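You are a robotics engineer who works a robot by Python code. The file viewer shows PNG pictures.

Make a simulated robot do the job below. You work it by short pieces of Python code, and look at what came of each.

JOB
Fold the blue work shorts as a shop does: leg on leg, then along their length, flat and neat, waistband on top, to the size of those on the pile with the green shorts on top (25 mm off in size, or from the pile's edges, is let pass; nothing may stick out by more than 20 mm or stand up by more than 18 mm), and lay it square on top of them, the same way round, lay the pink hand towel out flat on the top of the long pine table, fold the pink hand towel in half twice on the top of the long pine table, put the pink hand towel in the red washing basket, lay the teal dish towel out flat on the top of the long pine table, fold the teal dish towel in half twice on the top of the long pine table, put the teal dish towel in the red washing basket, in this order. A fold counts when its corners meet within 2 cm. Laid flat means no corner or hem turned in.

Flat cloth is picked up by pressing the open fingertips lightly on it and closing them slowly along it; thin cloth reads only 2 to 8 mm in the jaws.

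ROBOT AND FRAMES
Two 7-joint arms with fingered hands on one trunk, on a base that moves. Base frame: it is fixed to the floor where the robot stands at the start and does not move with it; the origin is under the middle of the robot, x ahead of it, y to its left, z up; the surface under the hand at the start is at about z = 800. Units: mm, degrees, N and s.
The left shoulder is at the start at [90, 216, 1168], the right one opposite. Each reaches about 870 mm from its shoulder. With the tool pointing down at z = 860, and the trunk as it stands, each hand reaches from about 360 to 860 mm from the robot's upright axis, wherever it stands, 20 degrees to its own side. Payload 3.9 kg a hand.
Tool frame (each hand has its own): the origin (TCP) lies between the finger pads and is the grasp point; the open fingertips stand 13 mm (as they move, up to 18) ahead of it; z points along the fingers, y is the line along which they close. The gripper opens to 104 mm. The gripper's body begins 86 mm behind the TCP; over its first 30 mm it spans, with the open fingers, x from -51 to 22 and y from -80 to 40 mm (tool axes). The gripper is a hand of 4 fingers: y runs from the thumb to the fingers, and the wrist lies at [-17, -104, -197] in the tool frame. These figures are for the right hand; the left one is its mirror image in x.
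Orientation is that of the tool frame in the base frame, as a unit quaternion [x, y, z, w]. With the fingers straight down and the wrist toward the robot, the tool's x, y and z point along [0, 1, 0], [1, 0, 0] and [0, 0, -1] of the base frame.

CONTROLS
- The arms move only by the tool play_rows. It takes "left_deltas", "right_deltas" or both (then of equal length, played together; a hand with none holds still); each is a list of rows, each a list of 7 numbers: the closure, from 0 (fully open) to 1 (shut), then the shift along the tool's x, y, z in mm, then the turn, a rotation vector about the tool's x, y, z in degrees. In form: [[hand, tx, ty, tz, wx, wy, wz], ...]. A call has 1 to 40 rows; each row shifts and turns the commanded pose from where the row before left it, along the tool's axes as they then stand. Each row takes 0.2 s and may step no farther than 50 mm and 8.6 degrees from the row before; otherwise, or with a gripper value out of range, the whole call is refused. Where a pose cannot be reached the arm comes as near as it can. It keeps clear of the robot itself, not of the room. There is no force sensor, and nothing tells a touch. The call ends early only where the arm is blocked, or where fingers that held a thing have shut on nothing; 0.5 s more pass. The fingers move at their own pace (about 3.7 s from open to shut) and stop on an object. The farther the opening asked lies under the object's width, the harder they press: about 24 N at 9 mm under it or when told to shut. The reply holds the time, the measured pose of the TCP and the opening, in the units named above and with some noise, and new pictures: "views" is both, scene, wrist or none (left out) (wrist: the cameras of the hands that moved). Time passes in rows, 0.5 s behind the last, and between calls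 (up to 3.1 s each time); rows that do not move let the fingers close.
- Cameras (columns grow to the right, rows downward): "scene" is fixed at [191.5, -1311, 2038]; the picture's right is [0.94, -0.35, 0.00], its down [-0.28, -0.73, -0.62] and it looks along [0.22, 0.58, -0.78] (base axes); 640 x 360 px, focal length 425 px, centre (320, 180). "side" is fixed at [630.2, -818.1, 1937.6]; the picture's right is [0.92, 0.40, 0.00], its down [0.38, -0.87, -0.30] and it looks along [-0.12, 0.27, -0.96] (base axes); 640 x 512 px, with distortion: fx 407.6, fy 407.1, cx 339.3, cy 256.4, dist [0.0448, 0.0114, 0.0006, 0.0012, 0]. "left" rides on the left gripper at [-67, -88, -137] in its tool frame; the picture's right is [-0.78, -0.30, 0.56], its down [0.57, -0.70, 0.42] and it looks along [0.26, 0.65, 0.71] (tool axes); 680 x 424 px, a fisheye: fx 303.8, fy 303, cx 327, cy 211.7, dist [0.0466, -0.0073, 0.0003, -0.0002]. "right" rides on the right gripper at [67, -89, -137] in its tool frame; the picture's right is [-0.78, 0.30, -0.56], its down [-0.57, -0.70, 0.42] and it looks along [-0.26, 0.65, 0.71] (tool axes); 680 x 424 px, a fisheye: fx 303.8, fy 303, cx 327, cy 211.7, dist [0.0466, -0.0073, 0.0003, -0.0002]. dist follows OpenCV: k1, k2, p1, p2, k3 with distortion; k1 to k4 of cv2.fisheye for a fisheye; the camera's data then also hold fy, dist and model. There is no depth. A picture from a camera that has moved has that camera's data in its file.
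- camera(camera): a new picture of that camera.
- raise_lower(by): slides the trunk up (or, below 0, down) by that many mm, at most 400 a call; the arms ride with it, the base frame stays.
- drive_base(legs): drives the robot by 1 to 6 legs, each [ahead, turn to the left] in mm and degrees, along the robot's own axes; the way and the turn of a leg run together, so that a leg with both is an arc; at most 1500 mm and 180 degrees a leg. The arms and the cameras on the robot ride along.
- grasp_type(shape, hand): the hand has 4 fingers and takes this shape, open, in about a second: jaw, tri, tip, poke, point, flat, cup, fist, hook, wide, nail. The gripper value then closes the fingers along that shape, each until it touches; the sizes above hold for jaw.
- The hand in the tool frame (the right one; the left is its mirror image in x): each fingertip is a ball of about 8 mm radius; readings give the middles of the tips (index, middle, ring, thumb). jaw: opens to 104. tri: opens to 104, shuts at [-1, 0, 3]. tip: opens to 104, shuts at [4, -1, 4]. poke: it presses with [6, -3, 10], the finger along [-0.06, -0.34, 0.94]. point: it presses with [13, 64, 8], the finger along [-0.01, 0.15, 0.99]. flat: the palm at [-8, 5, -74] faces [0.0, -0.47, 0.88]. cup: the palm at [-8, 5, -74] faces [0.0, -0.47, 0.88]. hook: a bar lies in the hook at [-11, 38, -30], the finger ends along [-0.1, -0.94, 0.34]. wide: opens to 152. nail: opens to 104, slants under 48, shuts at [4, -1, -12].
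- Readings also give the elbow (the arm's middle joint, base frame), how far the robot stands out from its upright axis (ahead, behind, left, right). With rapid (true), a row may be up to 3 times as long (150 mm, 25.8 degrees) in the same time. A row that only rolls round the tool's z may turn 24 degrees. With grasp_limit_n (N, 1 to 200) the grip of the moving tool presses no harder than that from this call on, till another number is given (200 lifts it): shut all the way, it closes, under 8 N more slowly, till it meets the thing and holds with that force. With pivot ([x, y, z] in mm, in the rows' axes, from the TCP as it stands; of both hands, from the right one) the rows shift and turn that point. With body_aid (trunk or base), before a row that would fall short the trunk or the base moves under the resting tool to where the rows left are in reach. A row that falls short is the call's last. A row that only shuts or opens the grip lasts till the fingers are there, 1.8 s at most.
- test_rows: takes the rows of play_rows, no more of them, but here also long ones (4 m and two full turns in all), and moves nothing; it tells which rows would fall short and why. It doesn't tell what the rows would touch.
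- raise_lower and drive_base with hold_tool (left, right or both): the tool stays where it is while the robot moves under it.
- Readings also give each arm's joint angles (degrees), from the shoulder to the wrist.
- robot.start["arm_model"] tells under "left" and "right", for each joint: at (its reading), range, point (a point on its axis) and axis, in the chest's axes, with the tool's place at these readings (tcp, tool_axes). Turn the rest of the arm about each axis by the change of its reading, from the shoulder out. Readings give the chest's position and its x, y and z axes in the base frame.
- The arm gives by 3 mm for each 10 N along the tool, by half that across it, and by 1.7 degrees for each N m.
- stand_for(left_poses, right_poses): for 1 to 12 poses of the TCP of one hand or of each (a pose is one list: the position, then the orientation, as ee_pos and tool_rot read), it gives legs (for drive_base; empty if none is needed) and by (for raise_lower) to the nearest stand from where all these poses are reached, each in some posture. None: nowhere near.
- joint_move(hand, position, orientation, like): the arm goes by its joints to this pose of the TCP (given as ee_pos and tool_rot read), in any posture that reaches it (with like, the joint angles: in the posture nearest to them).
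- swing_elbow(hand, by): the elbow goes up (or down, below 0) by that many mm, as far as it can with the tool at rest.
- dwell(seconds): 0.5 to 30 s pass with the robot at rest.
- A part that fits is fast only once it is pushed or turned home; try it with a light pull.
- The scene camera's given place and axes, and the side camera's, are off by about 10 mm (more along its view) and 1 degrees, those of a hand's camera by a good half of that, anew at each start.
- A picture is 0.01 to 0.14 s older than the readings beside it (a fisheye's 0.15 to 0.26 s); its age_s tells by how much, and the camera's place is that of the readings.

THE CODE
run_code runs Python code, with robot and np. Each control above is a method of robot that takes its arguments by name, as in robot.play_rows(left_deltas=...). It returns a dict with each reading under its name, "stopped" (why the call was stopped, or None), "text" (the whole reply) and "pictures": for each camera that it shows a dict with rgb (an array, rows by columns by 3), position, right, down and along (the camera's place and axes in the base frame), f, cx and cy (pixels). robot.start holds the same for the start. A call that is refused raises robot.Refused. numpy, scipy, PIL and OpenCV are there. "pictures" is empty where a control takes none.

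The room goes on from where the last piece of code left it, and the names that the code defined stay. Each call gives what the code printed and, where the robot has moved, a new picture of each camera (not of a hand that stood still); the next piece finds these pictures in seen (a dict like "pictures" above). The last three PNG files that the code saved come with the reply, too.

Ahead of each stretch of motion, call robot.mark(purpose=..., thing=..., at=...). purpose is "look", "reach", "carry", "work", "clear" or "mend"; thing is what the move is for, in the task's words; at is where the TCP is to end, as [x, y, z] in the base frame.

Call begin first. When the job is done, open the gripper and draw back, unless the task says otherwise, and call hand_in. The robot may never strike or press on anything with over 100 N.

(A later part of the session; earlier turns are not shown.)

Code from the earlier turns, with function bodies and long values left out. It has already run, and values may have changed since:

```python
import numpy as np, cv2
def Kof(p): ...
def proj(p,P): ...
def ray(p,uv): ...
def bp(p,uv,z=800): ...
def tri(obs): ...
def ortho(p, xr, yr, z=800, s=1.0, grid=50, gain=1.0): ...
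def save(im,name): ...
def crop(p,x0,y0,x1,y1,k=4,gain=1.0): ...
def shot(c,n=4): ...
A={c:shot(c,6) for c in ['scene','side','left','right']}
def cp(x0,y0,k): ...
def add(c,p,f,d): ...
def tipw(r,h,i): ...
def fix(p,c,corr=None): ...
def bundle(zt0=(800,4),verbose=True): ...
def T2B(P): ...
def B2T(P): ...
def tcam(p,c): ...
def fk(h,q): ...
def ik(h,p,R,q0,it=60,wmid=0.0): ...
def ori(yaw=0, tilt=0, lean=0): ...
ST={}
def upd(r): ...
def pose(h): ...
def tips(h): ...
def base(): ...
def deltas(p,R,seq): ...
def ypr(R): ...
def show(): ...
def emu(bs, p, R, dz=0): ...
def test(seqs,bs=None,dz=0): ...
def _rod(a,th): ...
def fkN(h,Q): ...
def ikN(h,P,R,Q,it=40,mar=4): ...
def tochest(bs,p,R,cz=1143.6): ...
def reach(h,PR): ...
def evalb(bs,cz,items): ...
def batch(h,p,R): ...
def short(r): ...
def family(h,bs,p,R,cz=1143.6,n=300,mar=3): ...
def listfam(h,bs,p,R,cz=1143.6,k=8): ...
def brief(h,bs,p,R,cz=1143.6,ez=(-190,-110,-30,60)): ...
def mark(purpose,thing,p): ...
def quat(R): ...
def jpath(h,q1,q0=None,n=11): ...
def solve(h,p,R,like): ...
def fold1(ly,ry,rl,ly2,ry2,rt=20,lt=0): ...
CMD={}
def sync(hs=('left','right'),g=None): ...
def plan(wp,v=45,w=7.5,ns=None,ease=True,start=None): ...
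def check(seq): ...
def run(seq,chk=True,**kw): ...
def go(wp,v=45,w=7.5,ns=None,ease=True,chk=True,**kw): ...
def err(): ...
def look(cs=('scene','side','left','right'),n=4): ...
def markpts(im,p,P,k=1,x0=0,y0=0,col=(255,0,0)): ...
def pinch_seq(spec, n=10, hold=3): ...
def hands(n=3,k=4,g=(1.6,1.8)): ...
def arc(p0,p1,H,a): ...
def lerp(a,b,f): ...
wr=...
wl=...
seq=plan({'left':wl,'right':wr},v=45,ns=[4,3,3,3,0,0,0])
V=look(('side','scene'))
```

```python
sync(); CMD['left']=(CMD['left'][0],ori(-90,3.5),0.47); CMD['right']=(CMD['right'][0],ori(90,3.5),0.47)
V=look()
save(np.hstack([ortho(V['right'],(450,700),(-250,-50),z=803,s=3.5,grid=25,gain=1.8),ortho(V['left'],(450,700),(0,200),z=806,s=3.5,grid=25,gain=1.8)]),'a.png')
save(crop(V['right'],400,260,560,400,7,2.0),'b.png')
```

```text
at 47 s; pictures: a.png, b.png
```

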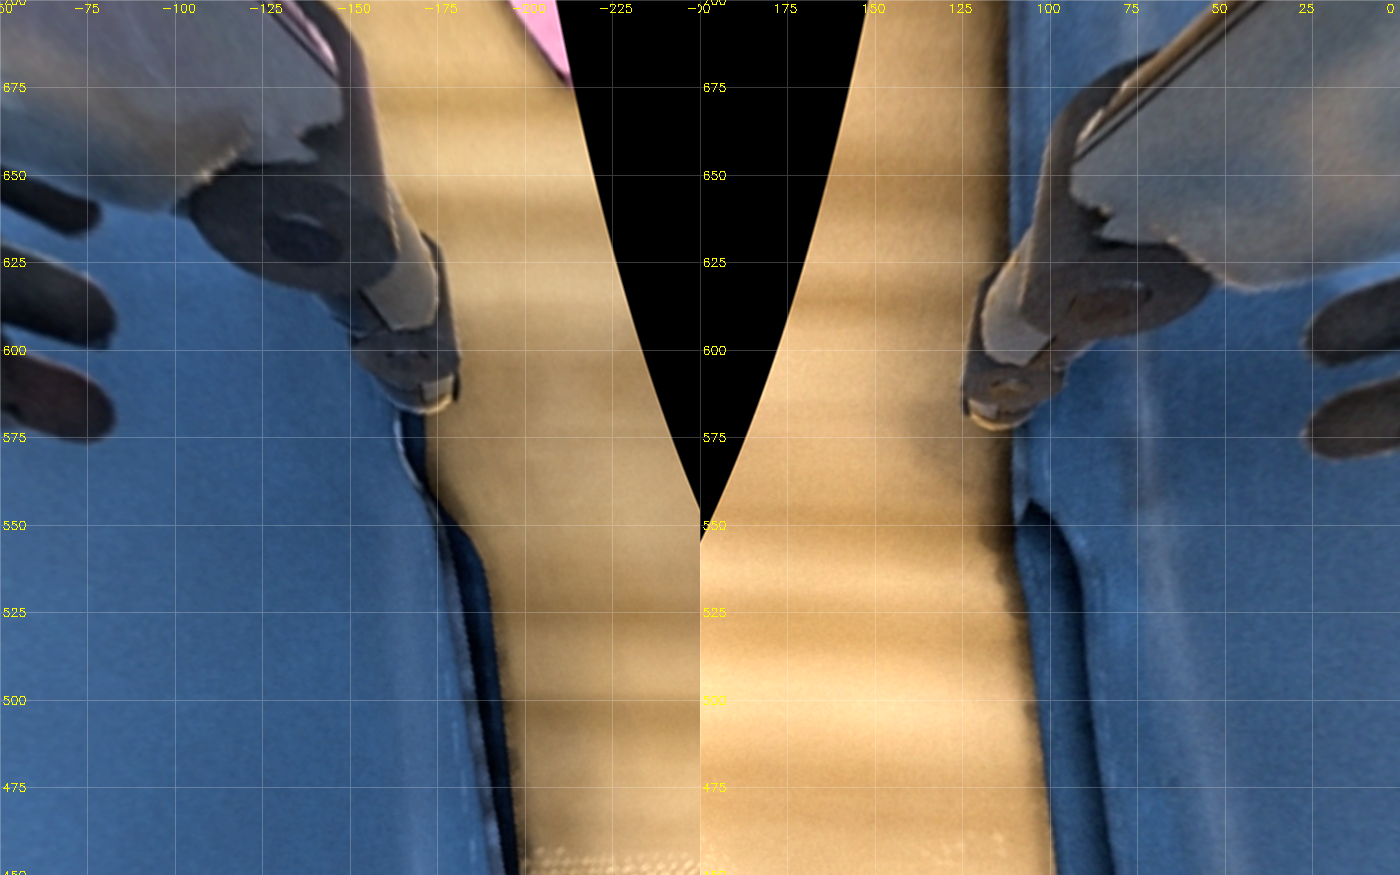

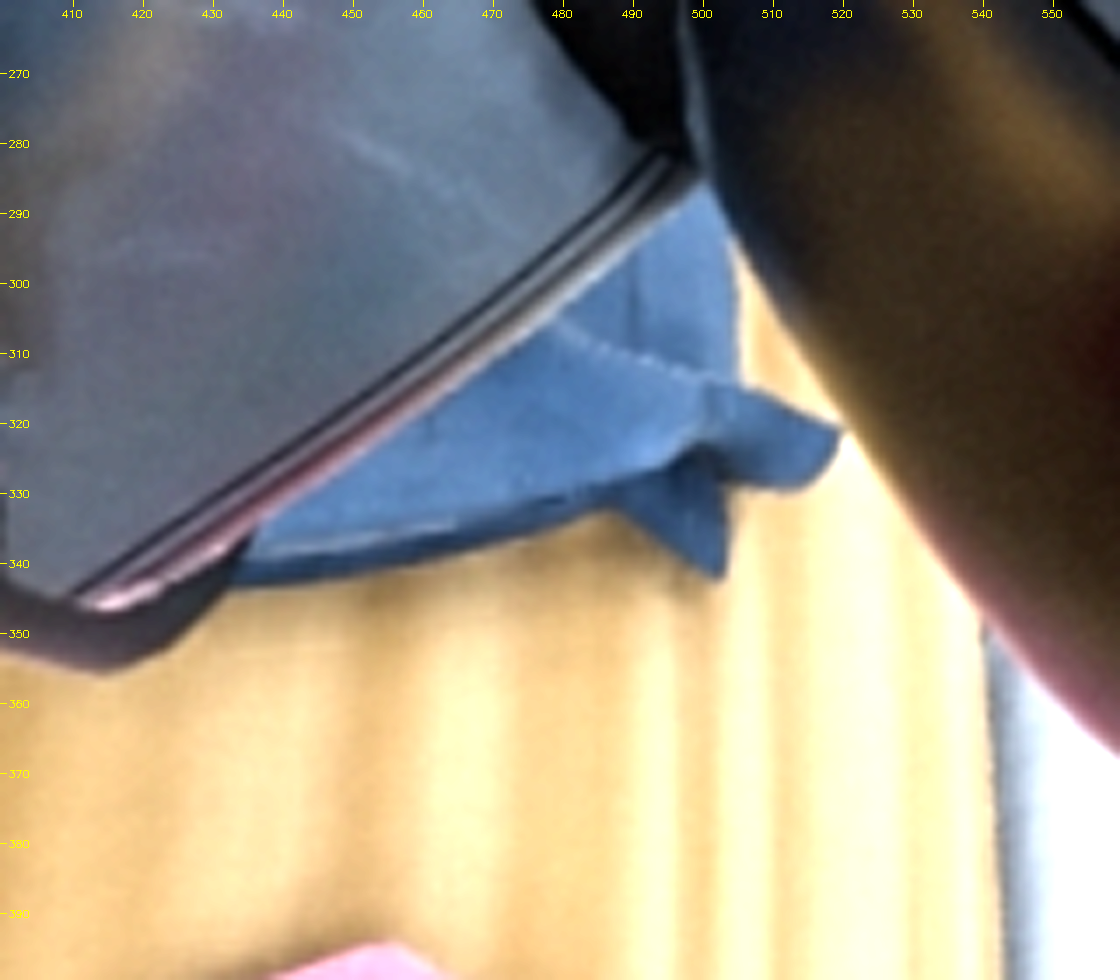

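```python
mark('reach','blue work shorts',[572,-150,812])
r=go({'left':[([572,88,822],ori(-90,3.5),0.47),([572,88,811],ori(-90,3.5),0.47)],
      'right':[([572,-149,823],ori(90,3.5),0.47),([572,-149,812],ori(90,3.5),0.47)]},ns=[3,3],chk=False)
err(); print(B2T(ST['right_elbow']))
D=hands()
```

```text
left cmd [572.  88. 811.] g 0.47 err [-0.3  0.6  2.1] rot [-0.1  0.1  0.2] gap 55.7 
    tipsT [[561.4, 53.3, 811.0], [583.1, 53.0, 811.7], [604.4, 53.1, 815.3], [573.1, 125.5, 808.4]] 
    tool [[-10.2, 35.2, 4.3], [11.5, 35.4, 3.6], [32.8, 35.5, 0.1], [1.3, -37.1, 2.4]]
right cmd [ 572. -149.  812.] g 0.47 err [0.4 0.6 4.7] rot [ 0.4 -0.2 -0. ] gap 55.1 
    tipsT [[562.1, -112.6, 815.1], [582.4, -112.9, 814.7], [605.2, -113.2, 817.9], [572.6, -183.9, 811.5]] 
    tool [[10.2, 35.6, 3.5], [-10.1, 35.3, 3.9], [-32.9, 35.1, 0.8], [-0.2, -35.8, 3.3]]
[ 247.6 -348.3 1016.1]
at 49 s; pictures: scene, right, left, side, h.png
```

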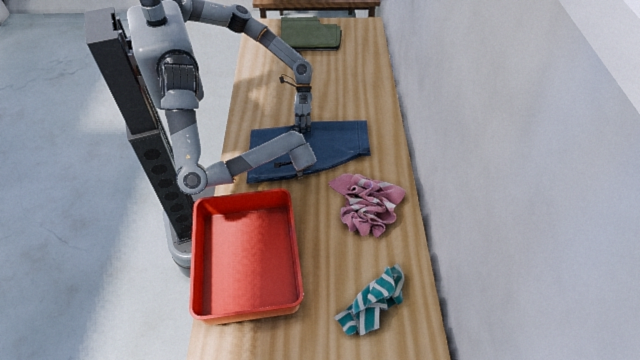

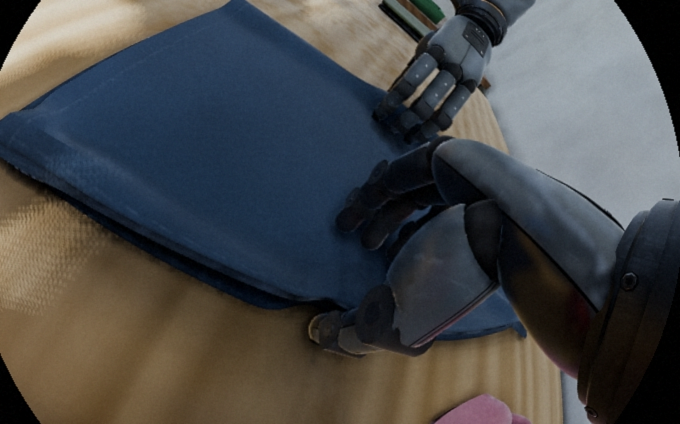

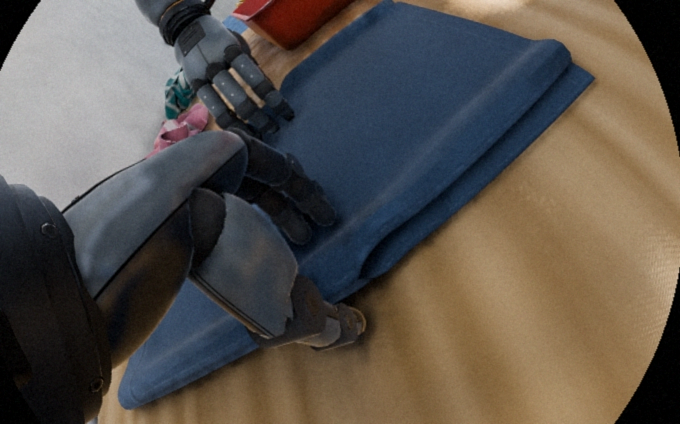

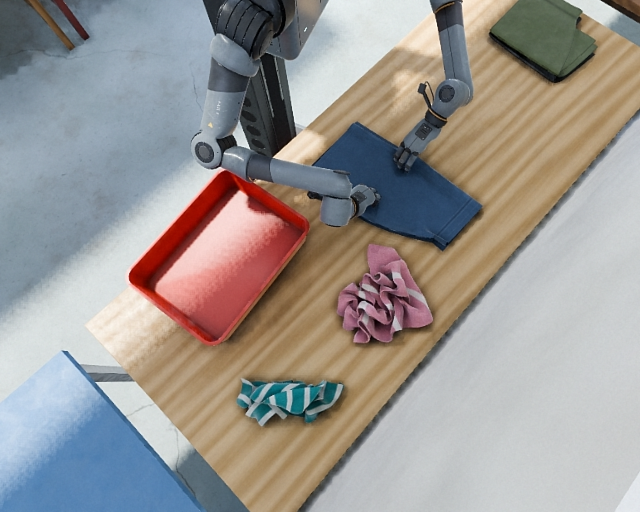

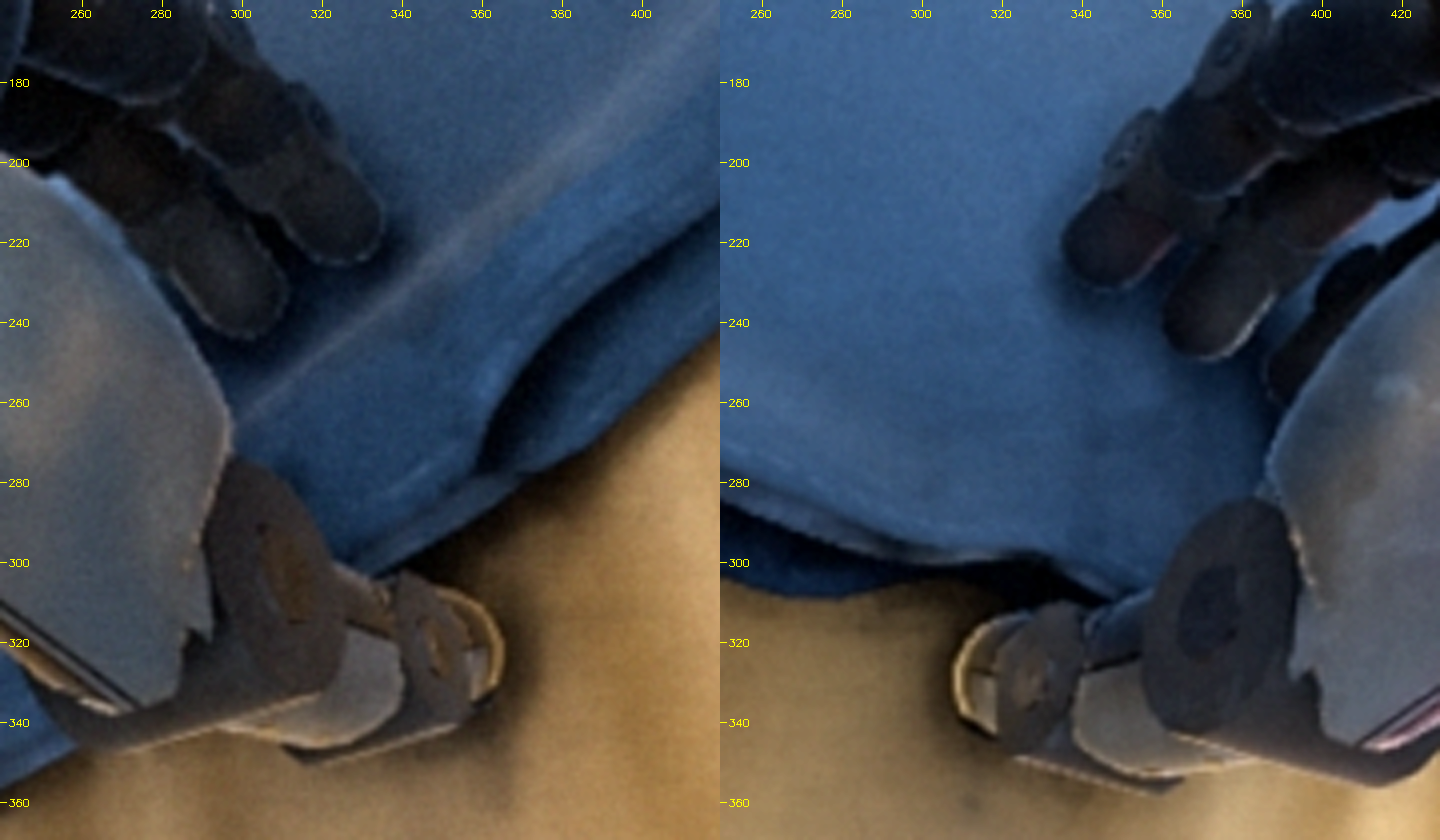

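```python
def edge_pinch(spec,n=13,hold=2):
    # spec: hand -> dict(yaw, lean, side(+1 thumb outside, -1 fingers outside), lift (mm that inner tips stay above outer), dz, keep (share of closure by which hand shifts))
    seq={}
    for h,s in spec.items():
        p,R,g0=CMD[h]; yaw=s['yaw']; d=np.array([np.cos(np.radians(yaw)),np.sin(np.radians(yaw)),0]); out=[]
        y0=60-51*g0
        for i in range(1,n+1):
            g=g0+(1-g0)*i/n; y=max(60-51*g,s.get('ymin',12))
            t=np.degrees(np.arcsin((s['side']*s['lift']+0.6+s.get('bias',0))/(2*y)))
            out.append((p+d*s['side']*(y0-y)*s.get('keep',1)+[0,0,s.get('dz',0)*min(1,i/2)],ori(yaw,t,s.get('lean',0)),g))
        seq[h]=out+[out[-1]]*hold
    return seq
mark('reach','blue work shorts',[572,-125,816])
r=run(edge_pinch({'left':dict(yaw=-90,side=1,lift=3.8),'right':dict(yaw=90,side=1,lift=3.8,dz=2)}),chk=False)
err(); D=hands(g=(2,2))
```

```text
left cmd [572.  64. 811.] g 1.00 err [-0.8 -0.5  2.8] rot [-0.2 -0.   0.2] gap 4.6 
    tipsT [[563.3, 52.1, 811.3], [582.2, 52.7, 811.7], [601.0, 58.9, 813.9], [572.7, 68.5, 812.6]] 
    tool [[-7.8, 10.8, 4.6], [11.1, 10.2, 4.1], [29.8, 4.5, 0.7], [1.5, -5.1, 0.3]]
right cmd [ 572. -125.  814.] g 1.00 err [-0.4  0.6  2. ] rot [-0.  -0.  -0.1] gap 8.4 
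    tipsT [[563.8, -111.8, 814.2], [582.9, -110.6, 815.5], [601.9, -115.7, 816.9], [570.5, -130.0, 816.3]] 
    tool [[7.8, 12.0, 4.1], [-11.3, 13.4, 3.0], [-30.3, 8.6, 0.7], [1.1, -5.5, -1.3]]
at 53 s; pictures: scene, right, left, side, h.png
```

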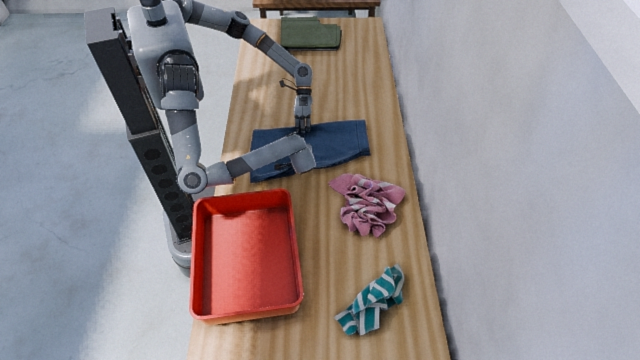

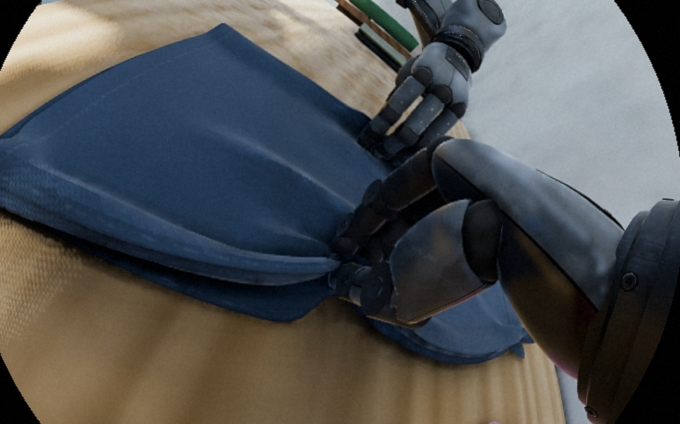

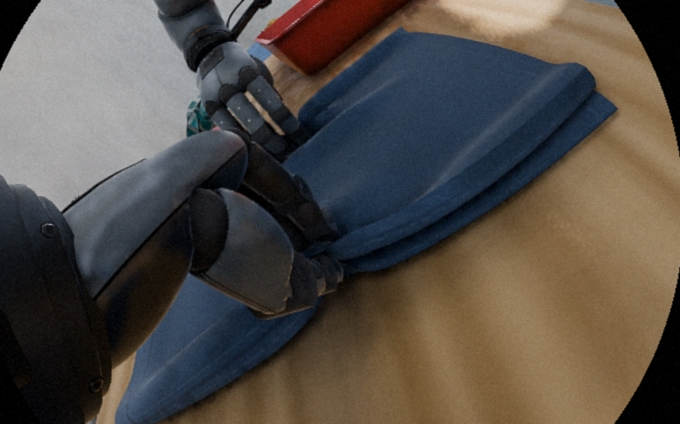

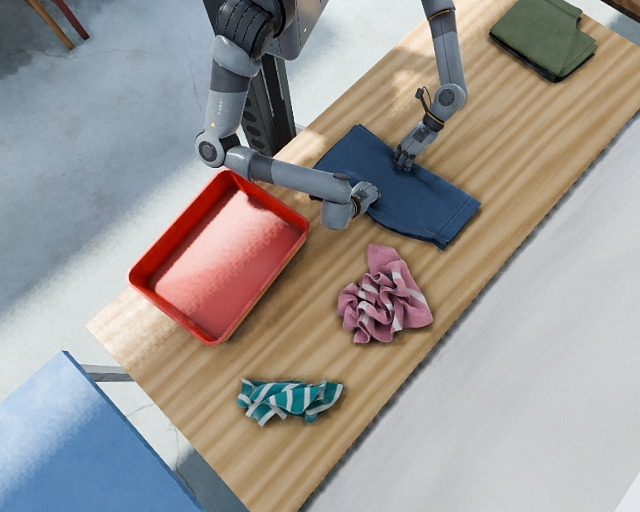

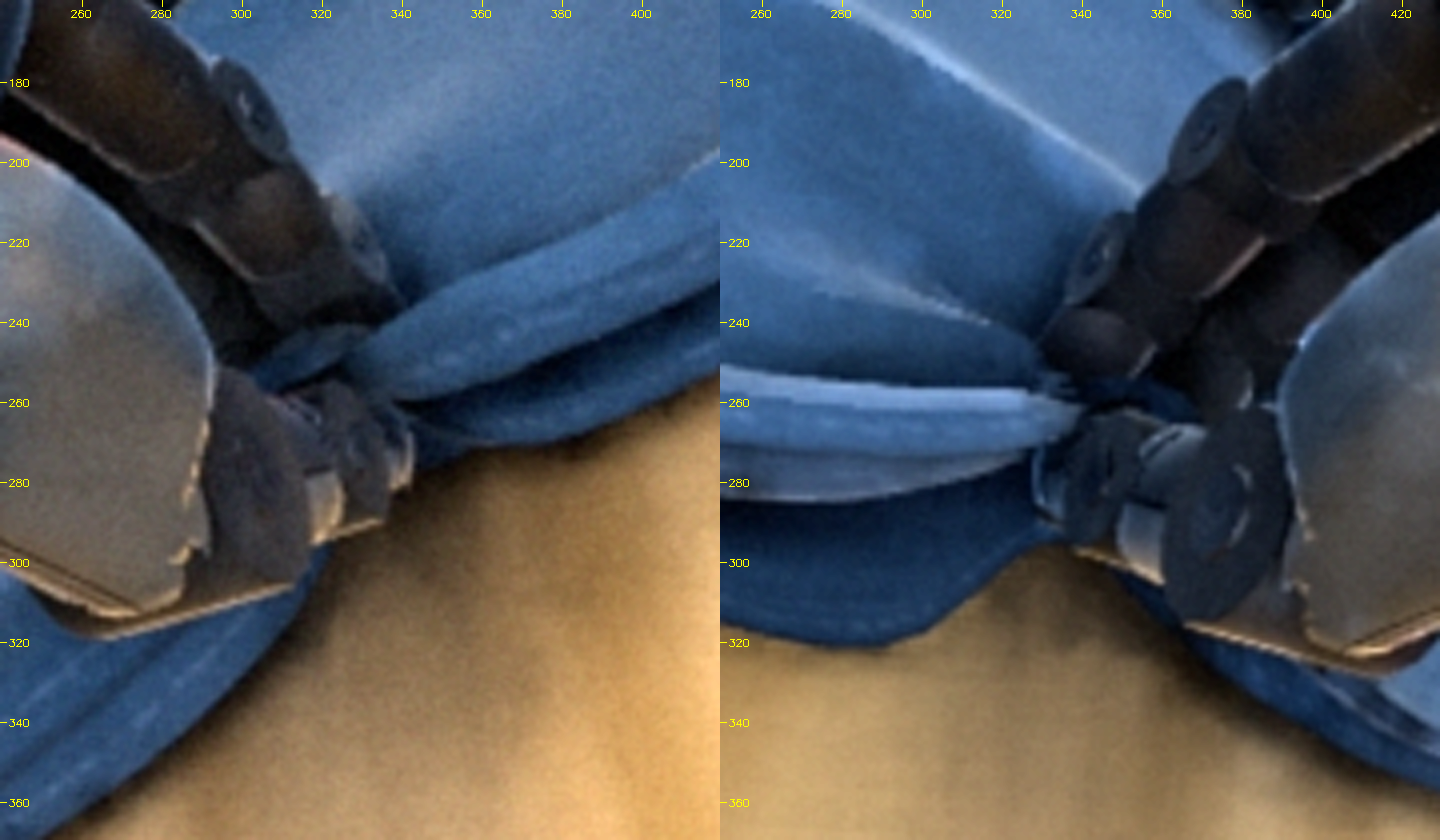

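```python
mark('work','blue work shorts',[578,-120,870])
r=go({'left':[([578,78,870],ori(-88,18),1)],'right':[([578,-120,872],ori(90,18),1)]},v=14,w=3,chk=False)
err(); print(B2T(ST['right_elbow']))
V=look()
save(crop(V['right'],100,120,560,424,3,2.0),'a.png')
save(crop(V['left'],120,100,620,424,2.5,2.0),'b.png')
```

```text
left cmd [578.  78. 870.] g 1.00 err [ 0.7 -0.1  1. ] rot [ 0.1 -0.4  0.2] gap 2.6 
    tipsT [[571.4, 67.1, 870.3], [590.1, 67.3, 870.2], [608.6, 74.3, 871.5], [580.0, 82.7, 869.1]] 
    tool [[-7.6, 9.9, 4.0], [11.1, 10.2, 4.1], [29.8, 4.5, 0.7], [1.5, -5.1, 0.3]]
right cmd [ 578. -120.  872.] g 1.00 err [0.5 0.8 1. ] rot [ 0.   0.1 -0.1] gap 8.1 
    tipsT [[570.7, -106.5, 873.5], [589.7, -105.5, 874.3], [608.8, -110.8, 875.0], [577.4, -124.9, 872.5]] 
    tool [[7.7, 12.3, 3.5], [-11.3, 13.4, 3.0], [-30.3, 8.6, 0.7], [1.1, -5.5, -1.3]]
[ 248.7 -339.6 1009.1]
at 55 s; pictures: scene, right, left, side, a.png, b.png
```

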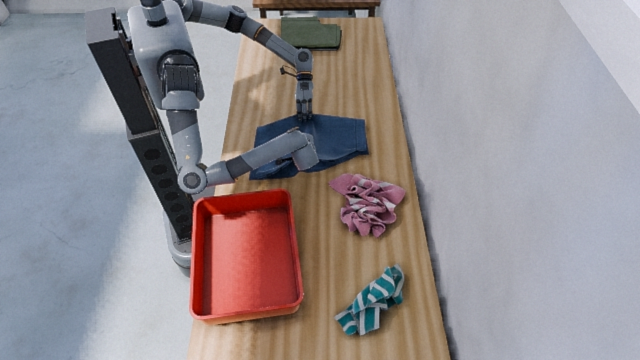

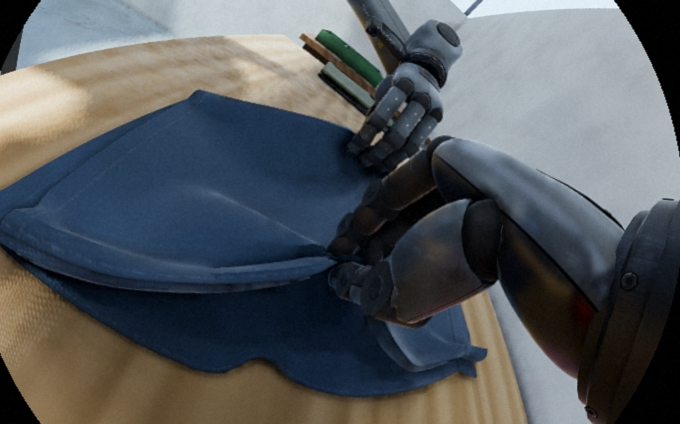

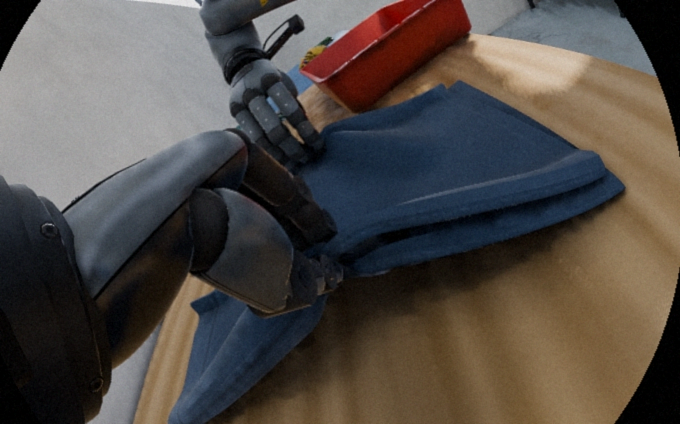

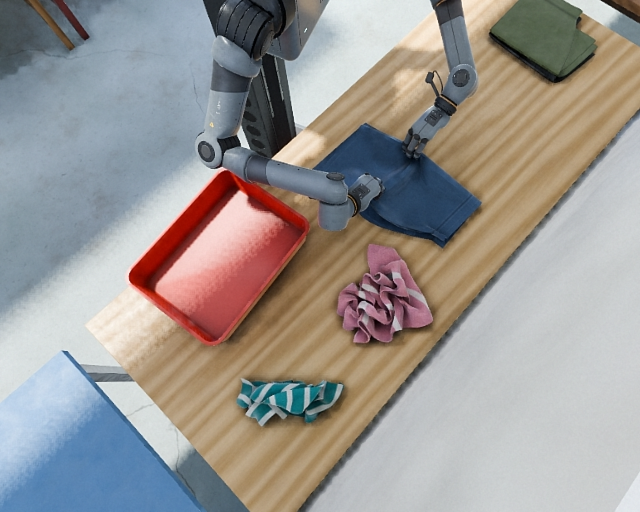

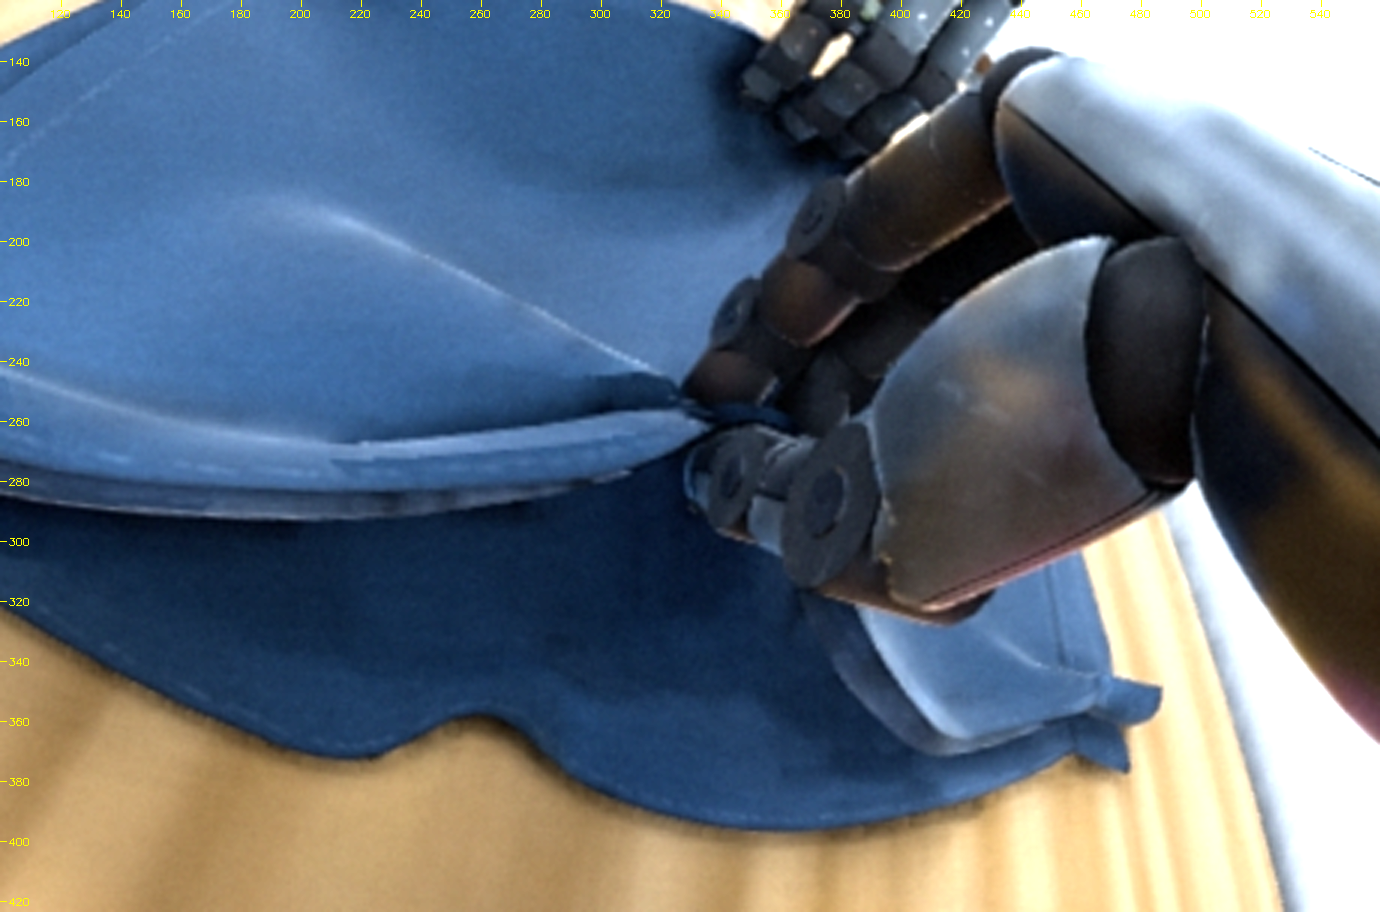

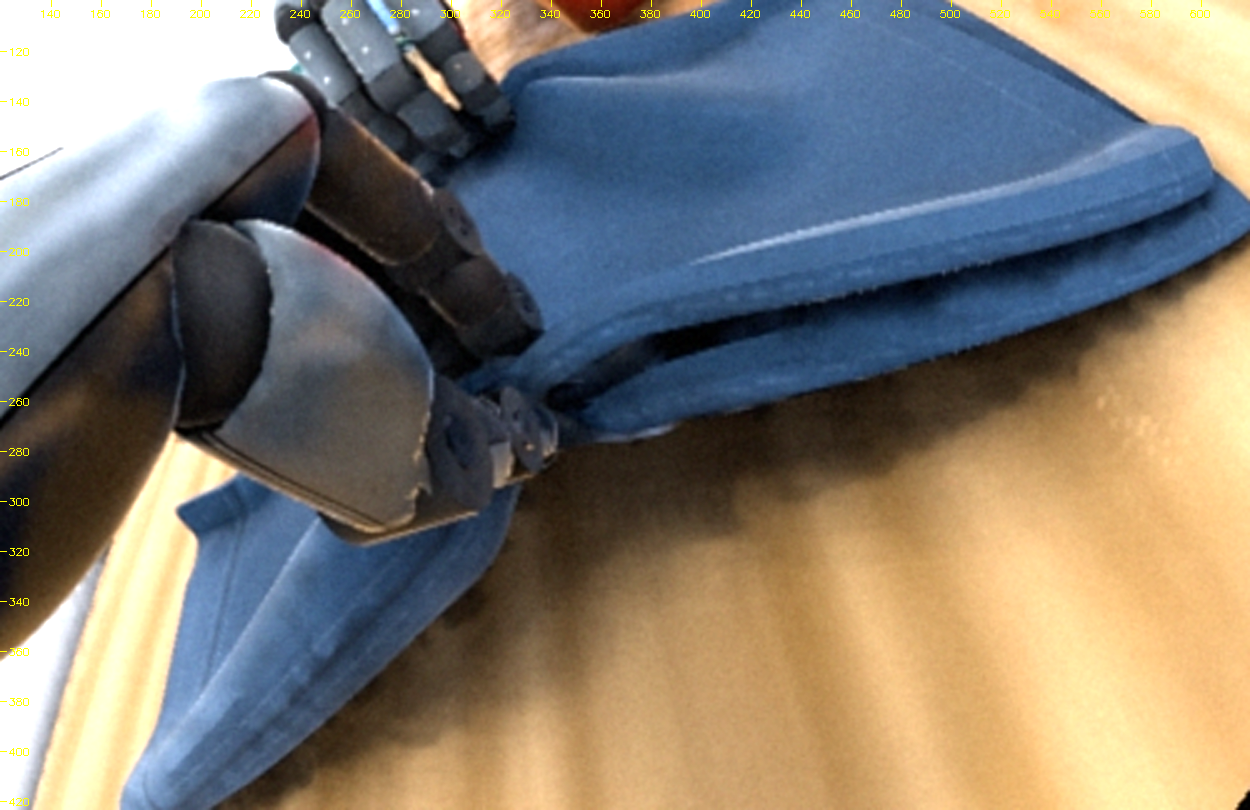

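```python
save(ortho(V['right'],(350,870),(-250,0),z=802,s=2.2,grid=25,gain=2.0),'a.png')
save(crop(V['right'],180,310,380,424,7,2.6),'b.png')
save(ortho(V['side'],(300,900),(-300,300),z=804,s=1.6,grid=50),'c.png')
```

```text
at 55 s; pictures: a.png, b.png, c.png
```

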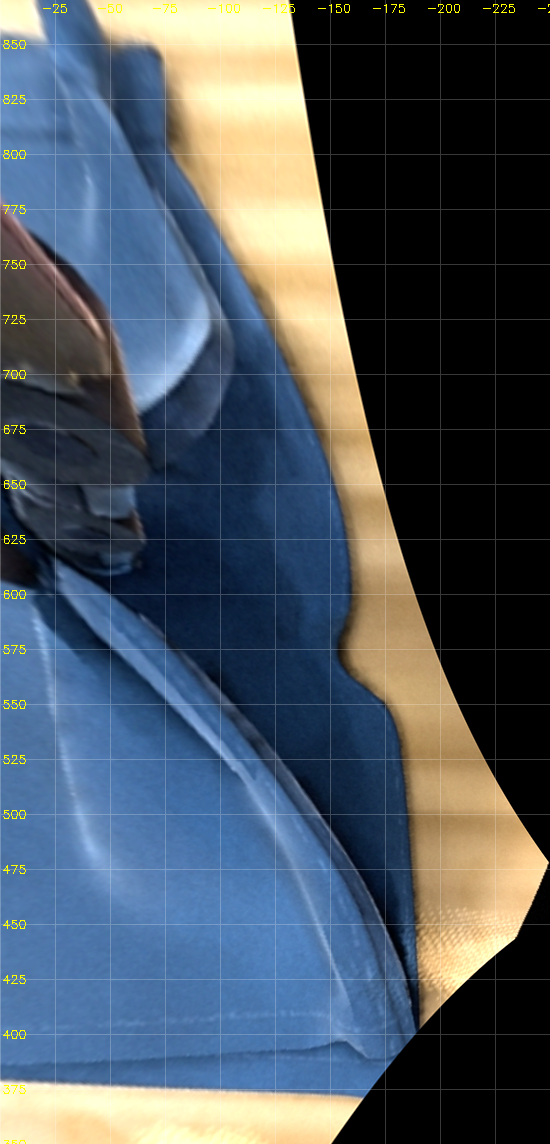

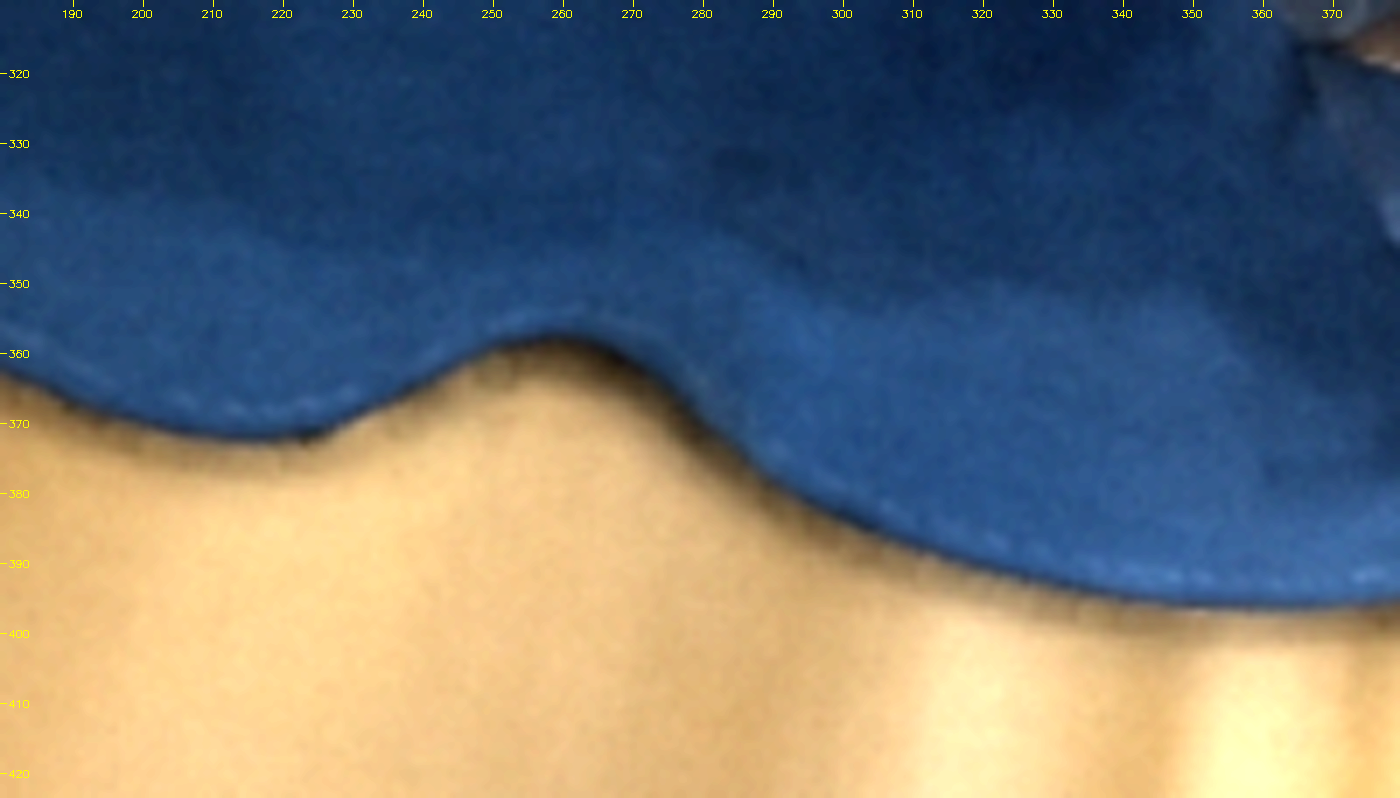

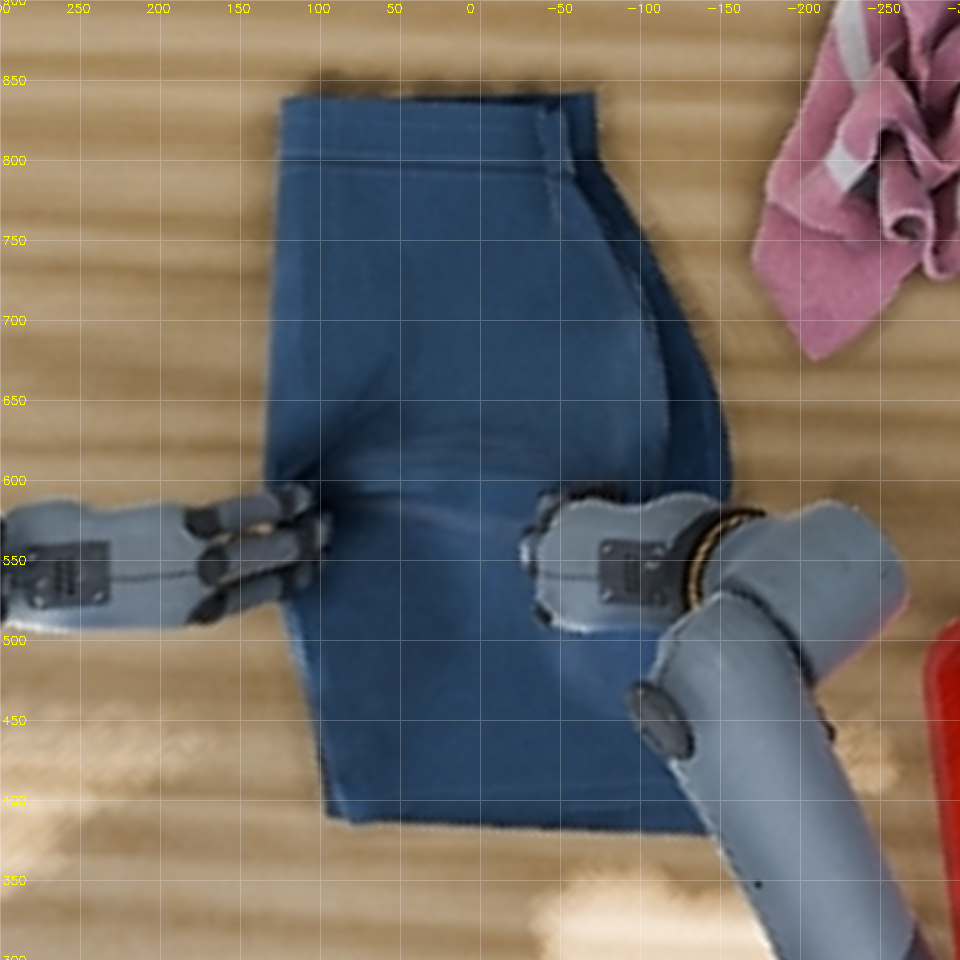

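```python
mark('mend','blue work shorts',[578,-139,813])
wr=[([578,-124,828],ori(90,12),1),([578,-131,826],ori(90,7),0.75),([578,-139,825],ori(90,3),0.47),([578,-139,824],ori(90,2.3),0.47),([578,-139,812.7],ori(90,2.3),0.47)]
wl=[([578,76,845],ori(-88,16),1)]*5
r=go({'left':wl,'right':wr},v=16,w=3,ns=[0,5,5,1,3],ease=False,chk=False)
err(); print(B2T(ST['right_elbow']))
V=look(('right',))
save(crop(V['right'],150,160,520,400,4,2.0),'a.png')
```

```text
left cmd [578.  76. 845.] g 1.00 err [-0.3 -0.2  1.1] rot [-0.3 -0.2  0.3] gap 2.6 
    tipsT [[570.5, 65.0, 845.1], [589.2, 65.2, 845.0], [607.1, 72.5, 847.6], [579.1, 80.7, 844.4]] 
    tool [[-7.6, 9.9, 4.0], [11.1, 10.2, 4.1], [29.3, 4.4, -0.3], [1.5, -5.1, 0.3]]
right cmd [ 578.  -139.   812.7] g 0.47 err [0.7 0.4 3.1] rot [-0.1 -0.2 -0.1] gap 53.4 
    tipsT [[569.0, -103.4, 813.7], [589.0, -102.8, 814.4], [611.8, -102.4, 817.5], [580.1, -174.6, 811.3]] 
    tool [[9.6, 35.1, 3.5], [-10.4, 35.7, 2.9], [-33.2, 36.1, -0.1], [-1.3, -36.2, 3.0]]
[ 256.8 -347.4 1016. ]
at 58 s; pictures: scene, right, left, side, a.png
```

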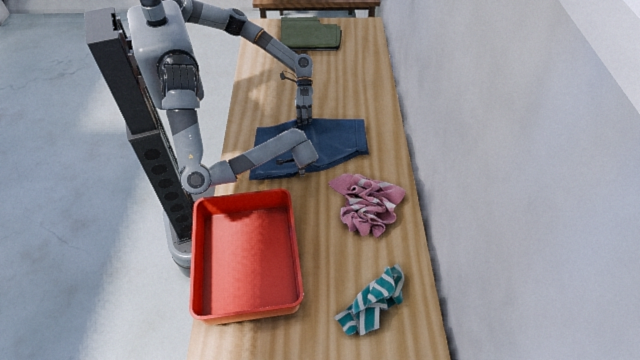

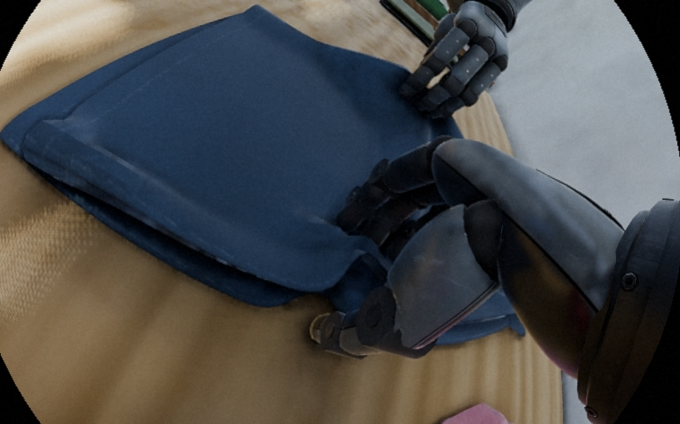

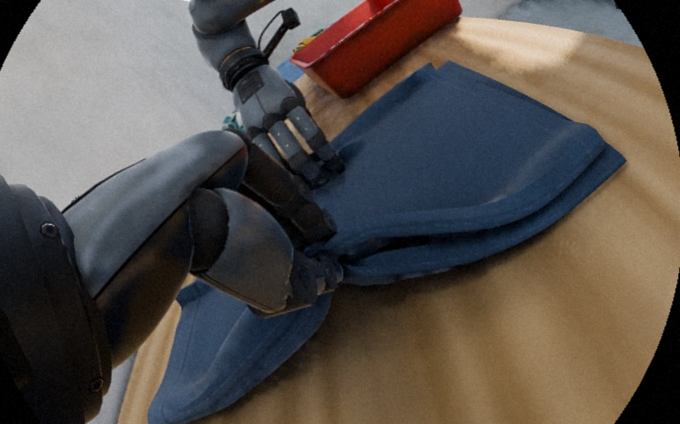

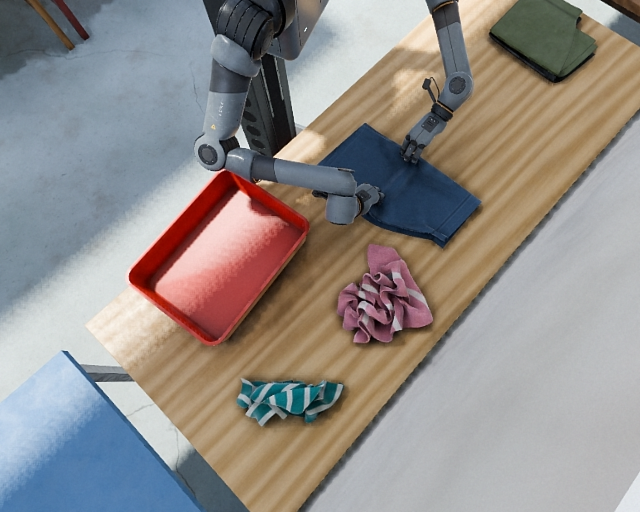

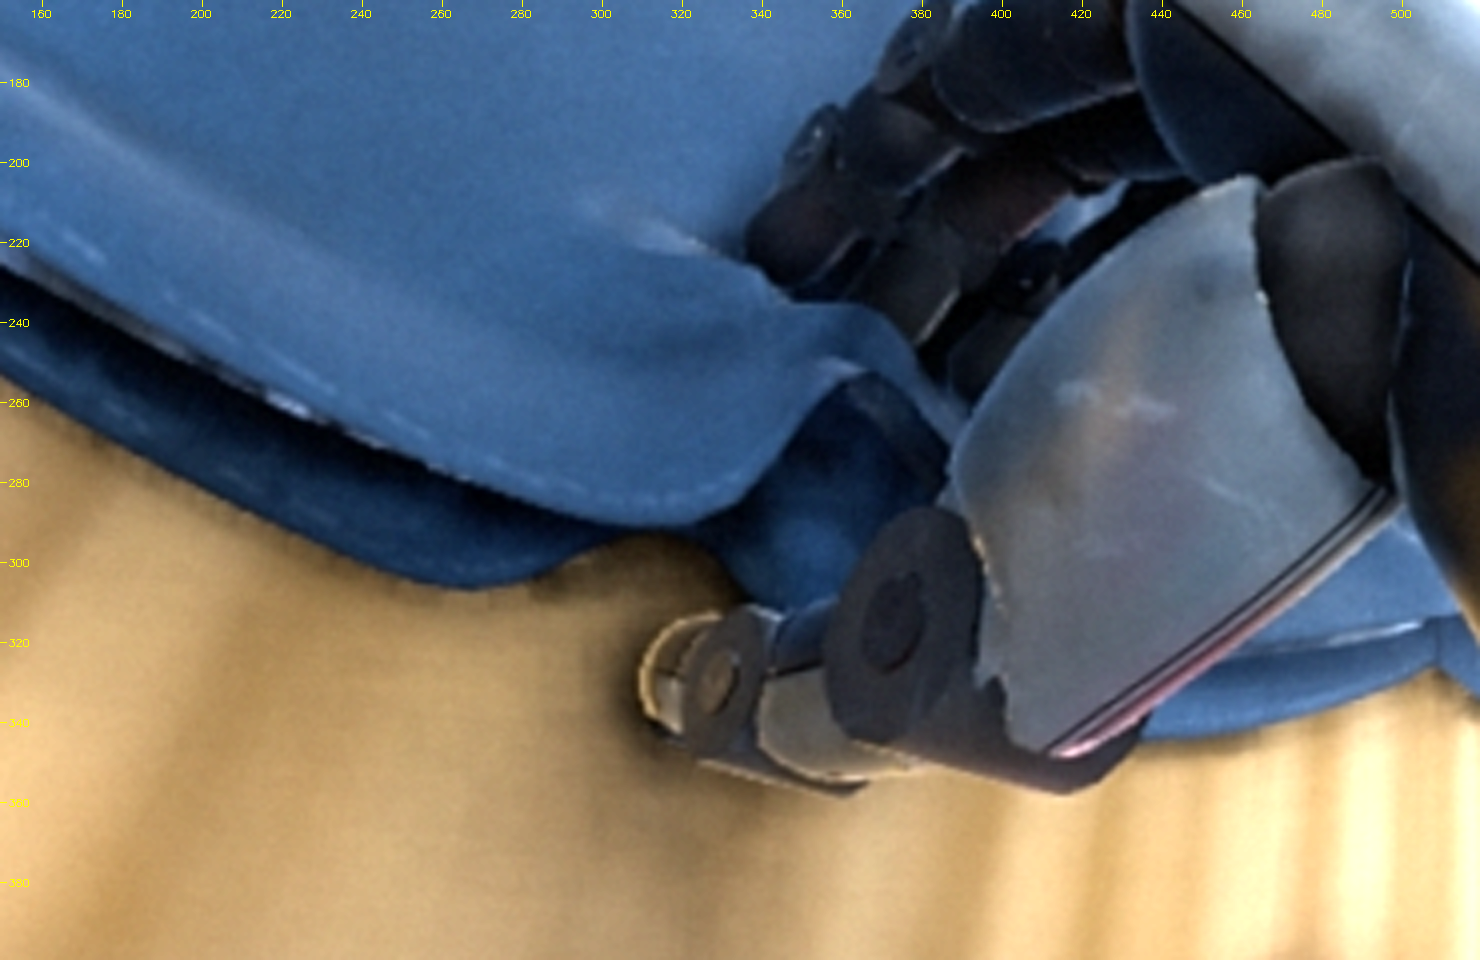

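```python
mark('mend','blue work shorts',[578,-115,815])
r=run(edge_pinch({'right':dict(yaw=90,side=1,lift=2.0,dz=-0.3)}),chk=False)
err(); V=look(('right',))
save(crop(V['right'],150,160,520,400,4,2.2),'a.png')
```

```text
left cmd [578.  76. 845.] g 1.00 err [-0.5 -0.3  1.1] rot [-0.3 -0.2  0.3] gap 2.6 
    tipsT [[570.2, 64.9, 845.1], [588.9, 65.1, 845.0], [606.9, 72.4, 847.6], [578.8, 80.6, 844.4]] 
    tool [[-7.6, 9.9, 4.0], [11.1, 10.2, 4.1], [29.3, 4.4, -0.3], [1.5, -5.1, 0.3]]
right cmd [ 578.  -115.   812.4] g 1.00 err [0.3 0.4 4.1] rot [ 0.2 -0.4 -0.3] gap 9.6 
    tipsT [[570.2, -102.5, 813.8], [589.1, -102.6, 814.8], [608.5, -106.9, 817.3], [577.5, -120.9, 815.1]] 
    tool [[8.1, 11.7, 3.9], [-10.8, 11.6, 3.0], [-30.2, 7.5, 0.2], [0.8, -6.5, 0.7]]
at 62 s; pictures: scene, right, side, a.png
```

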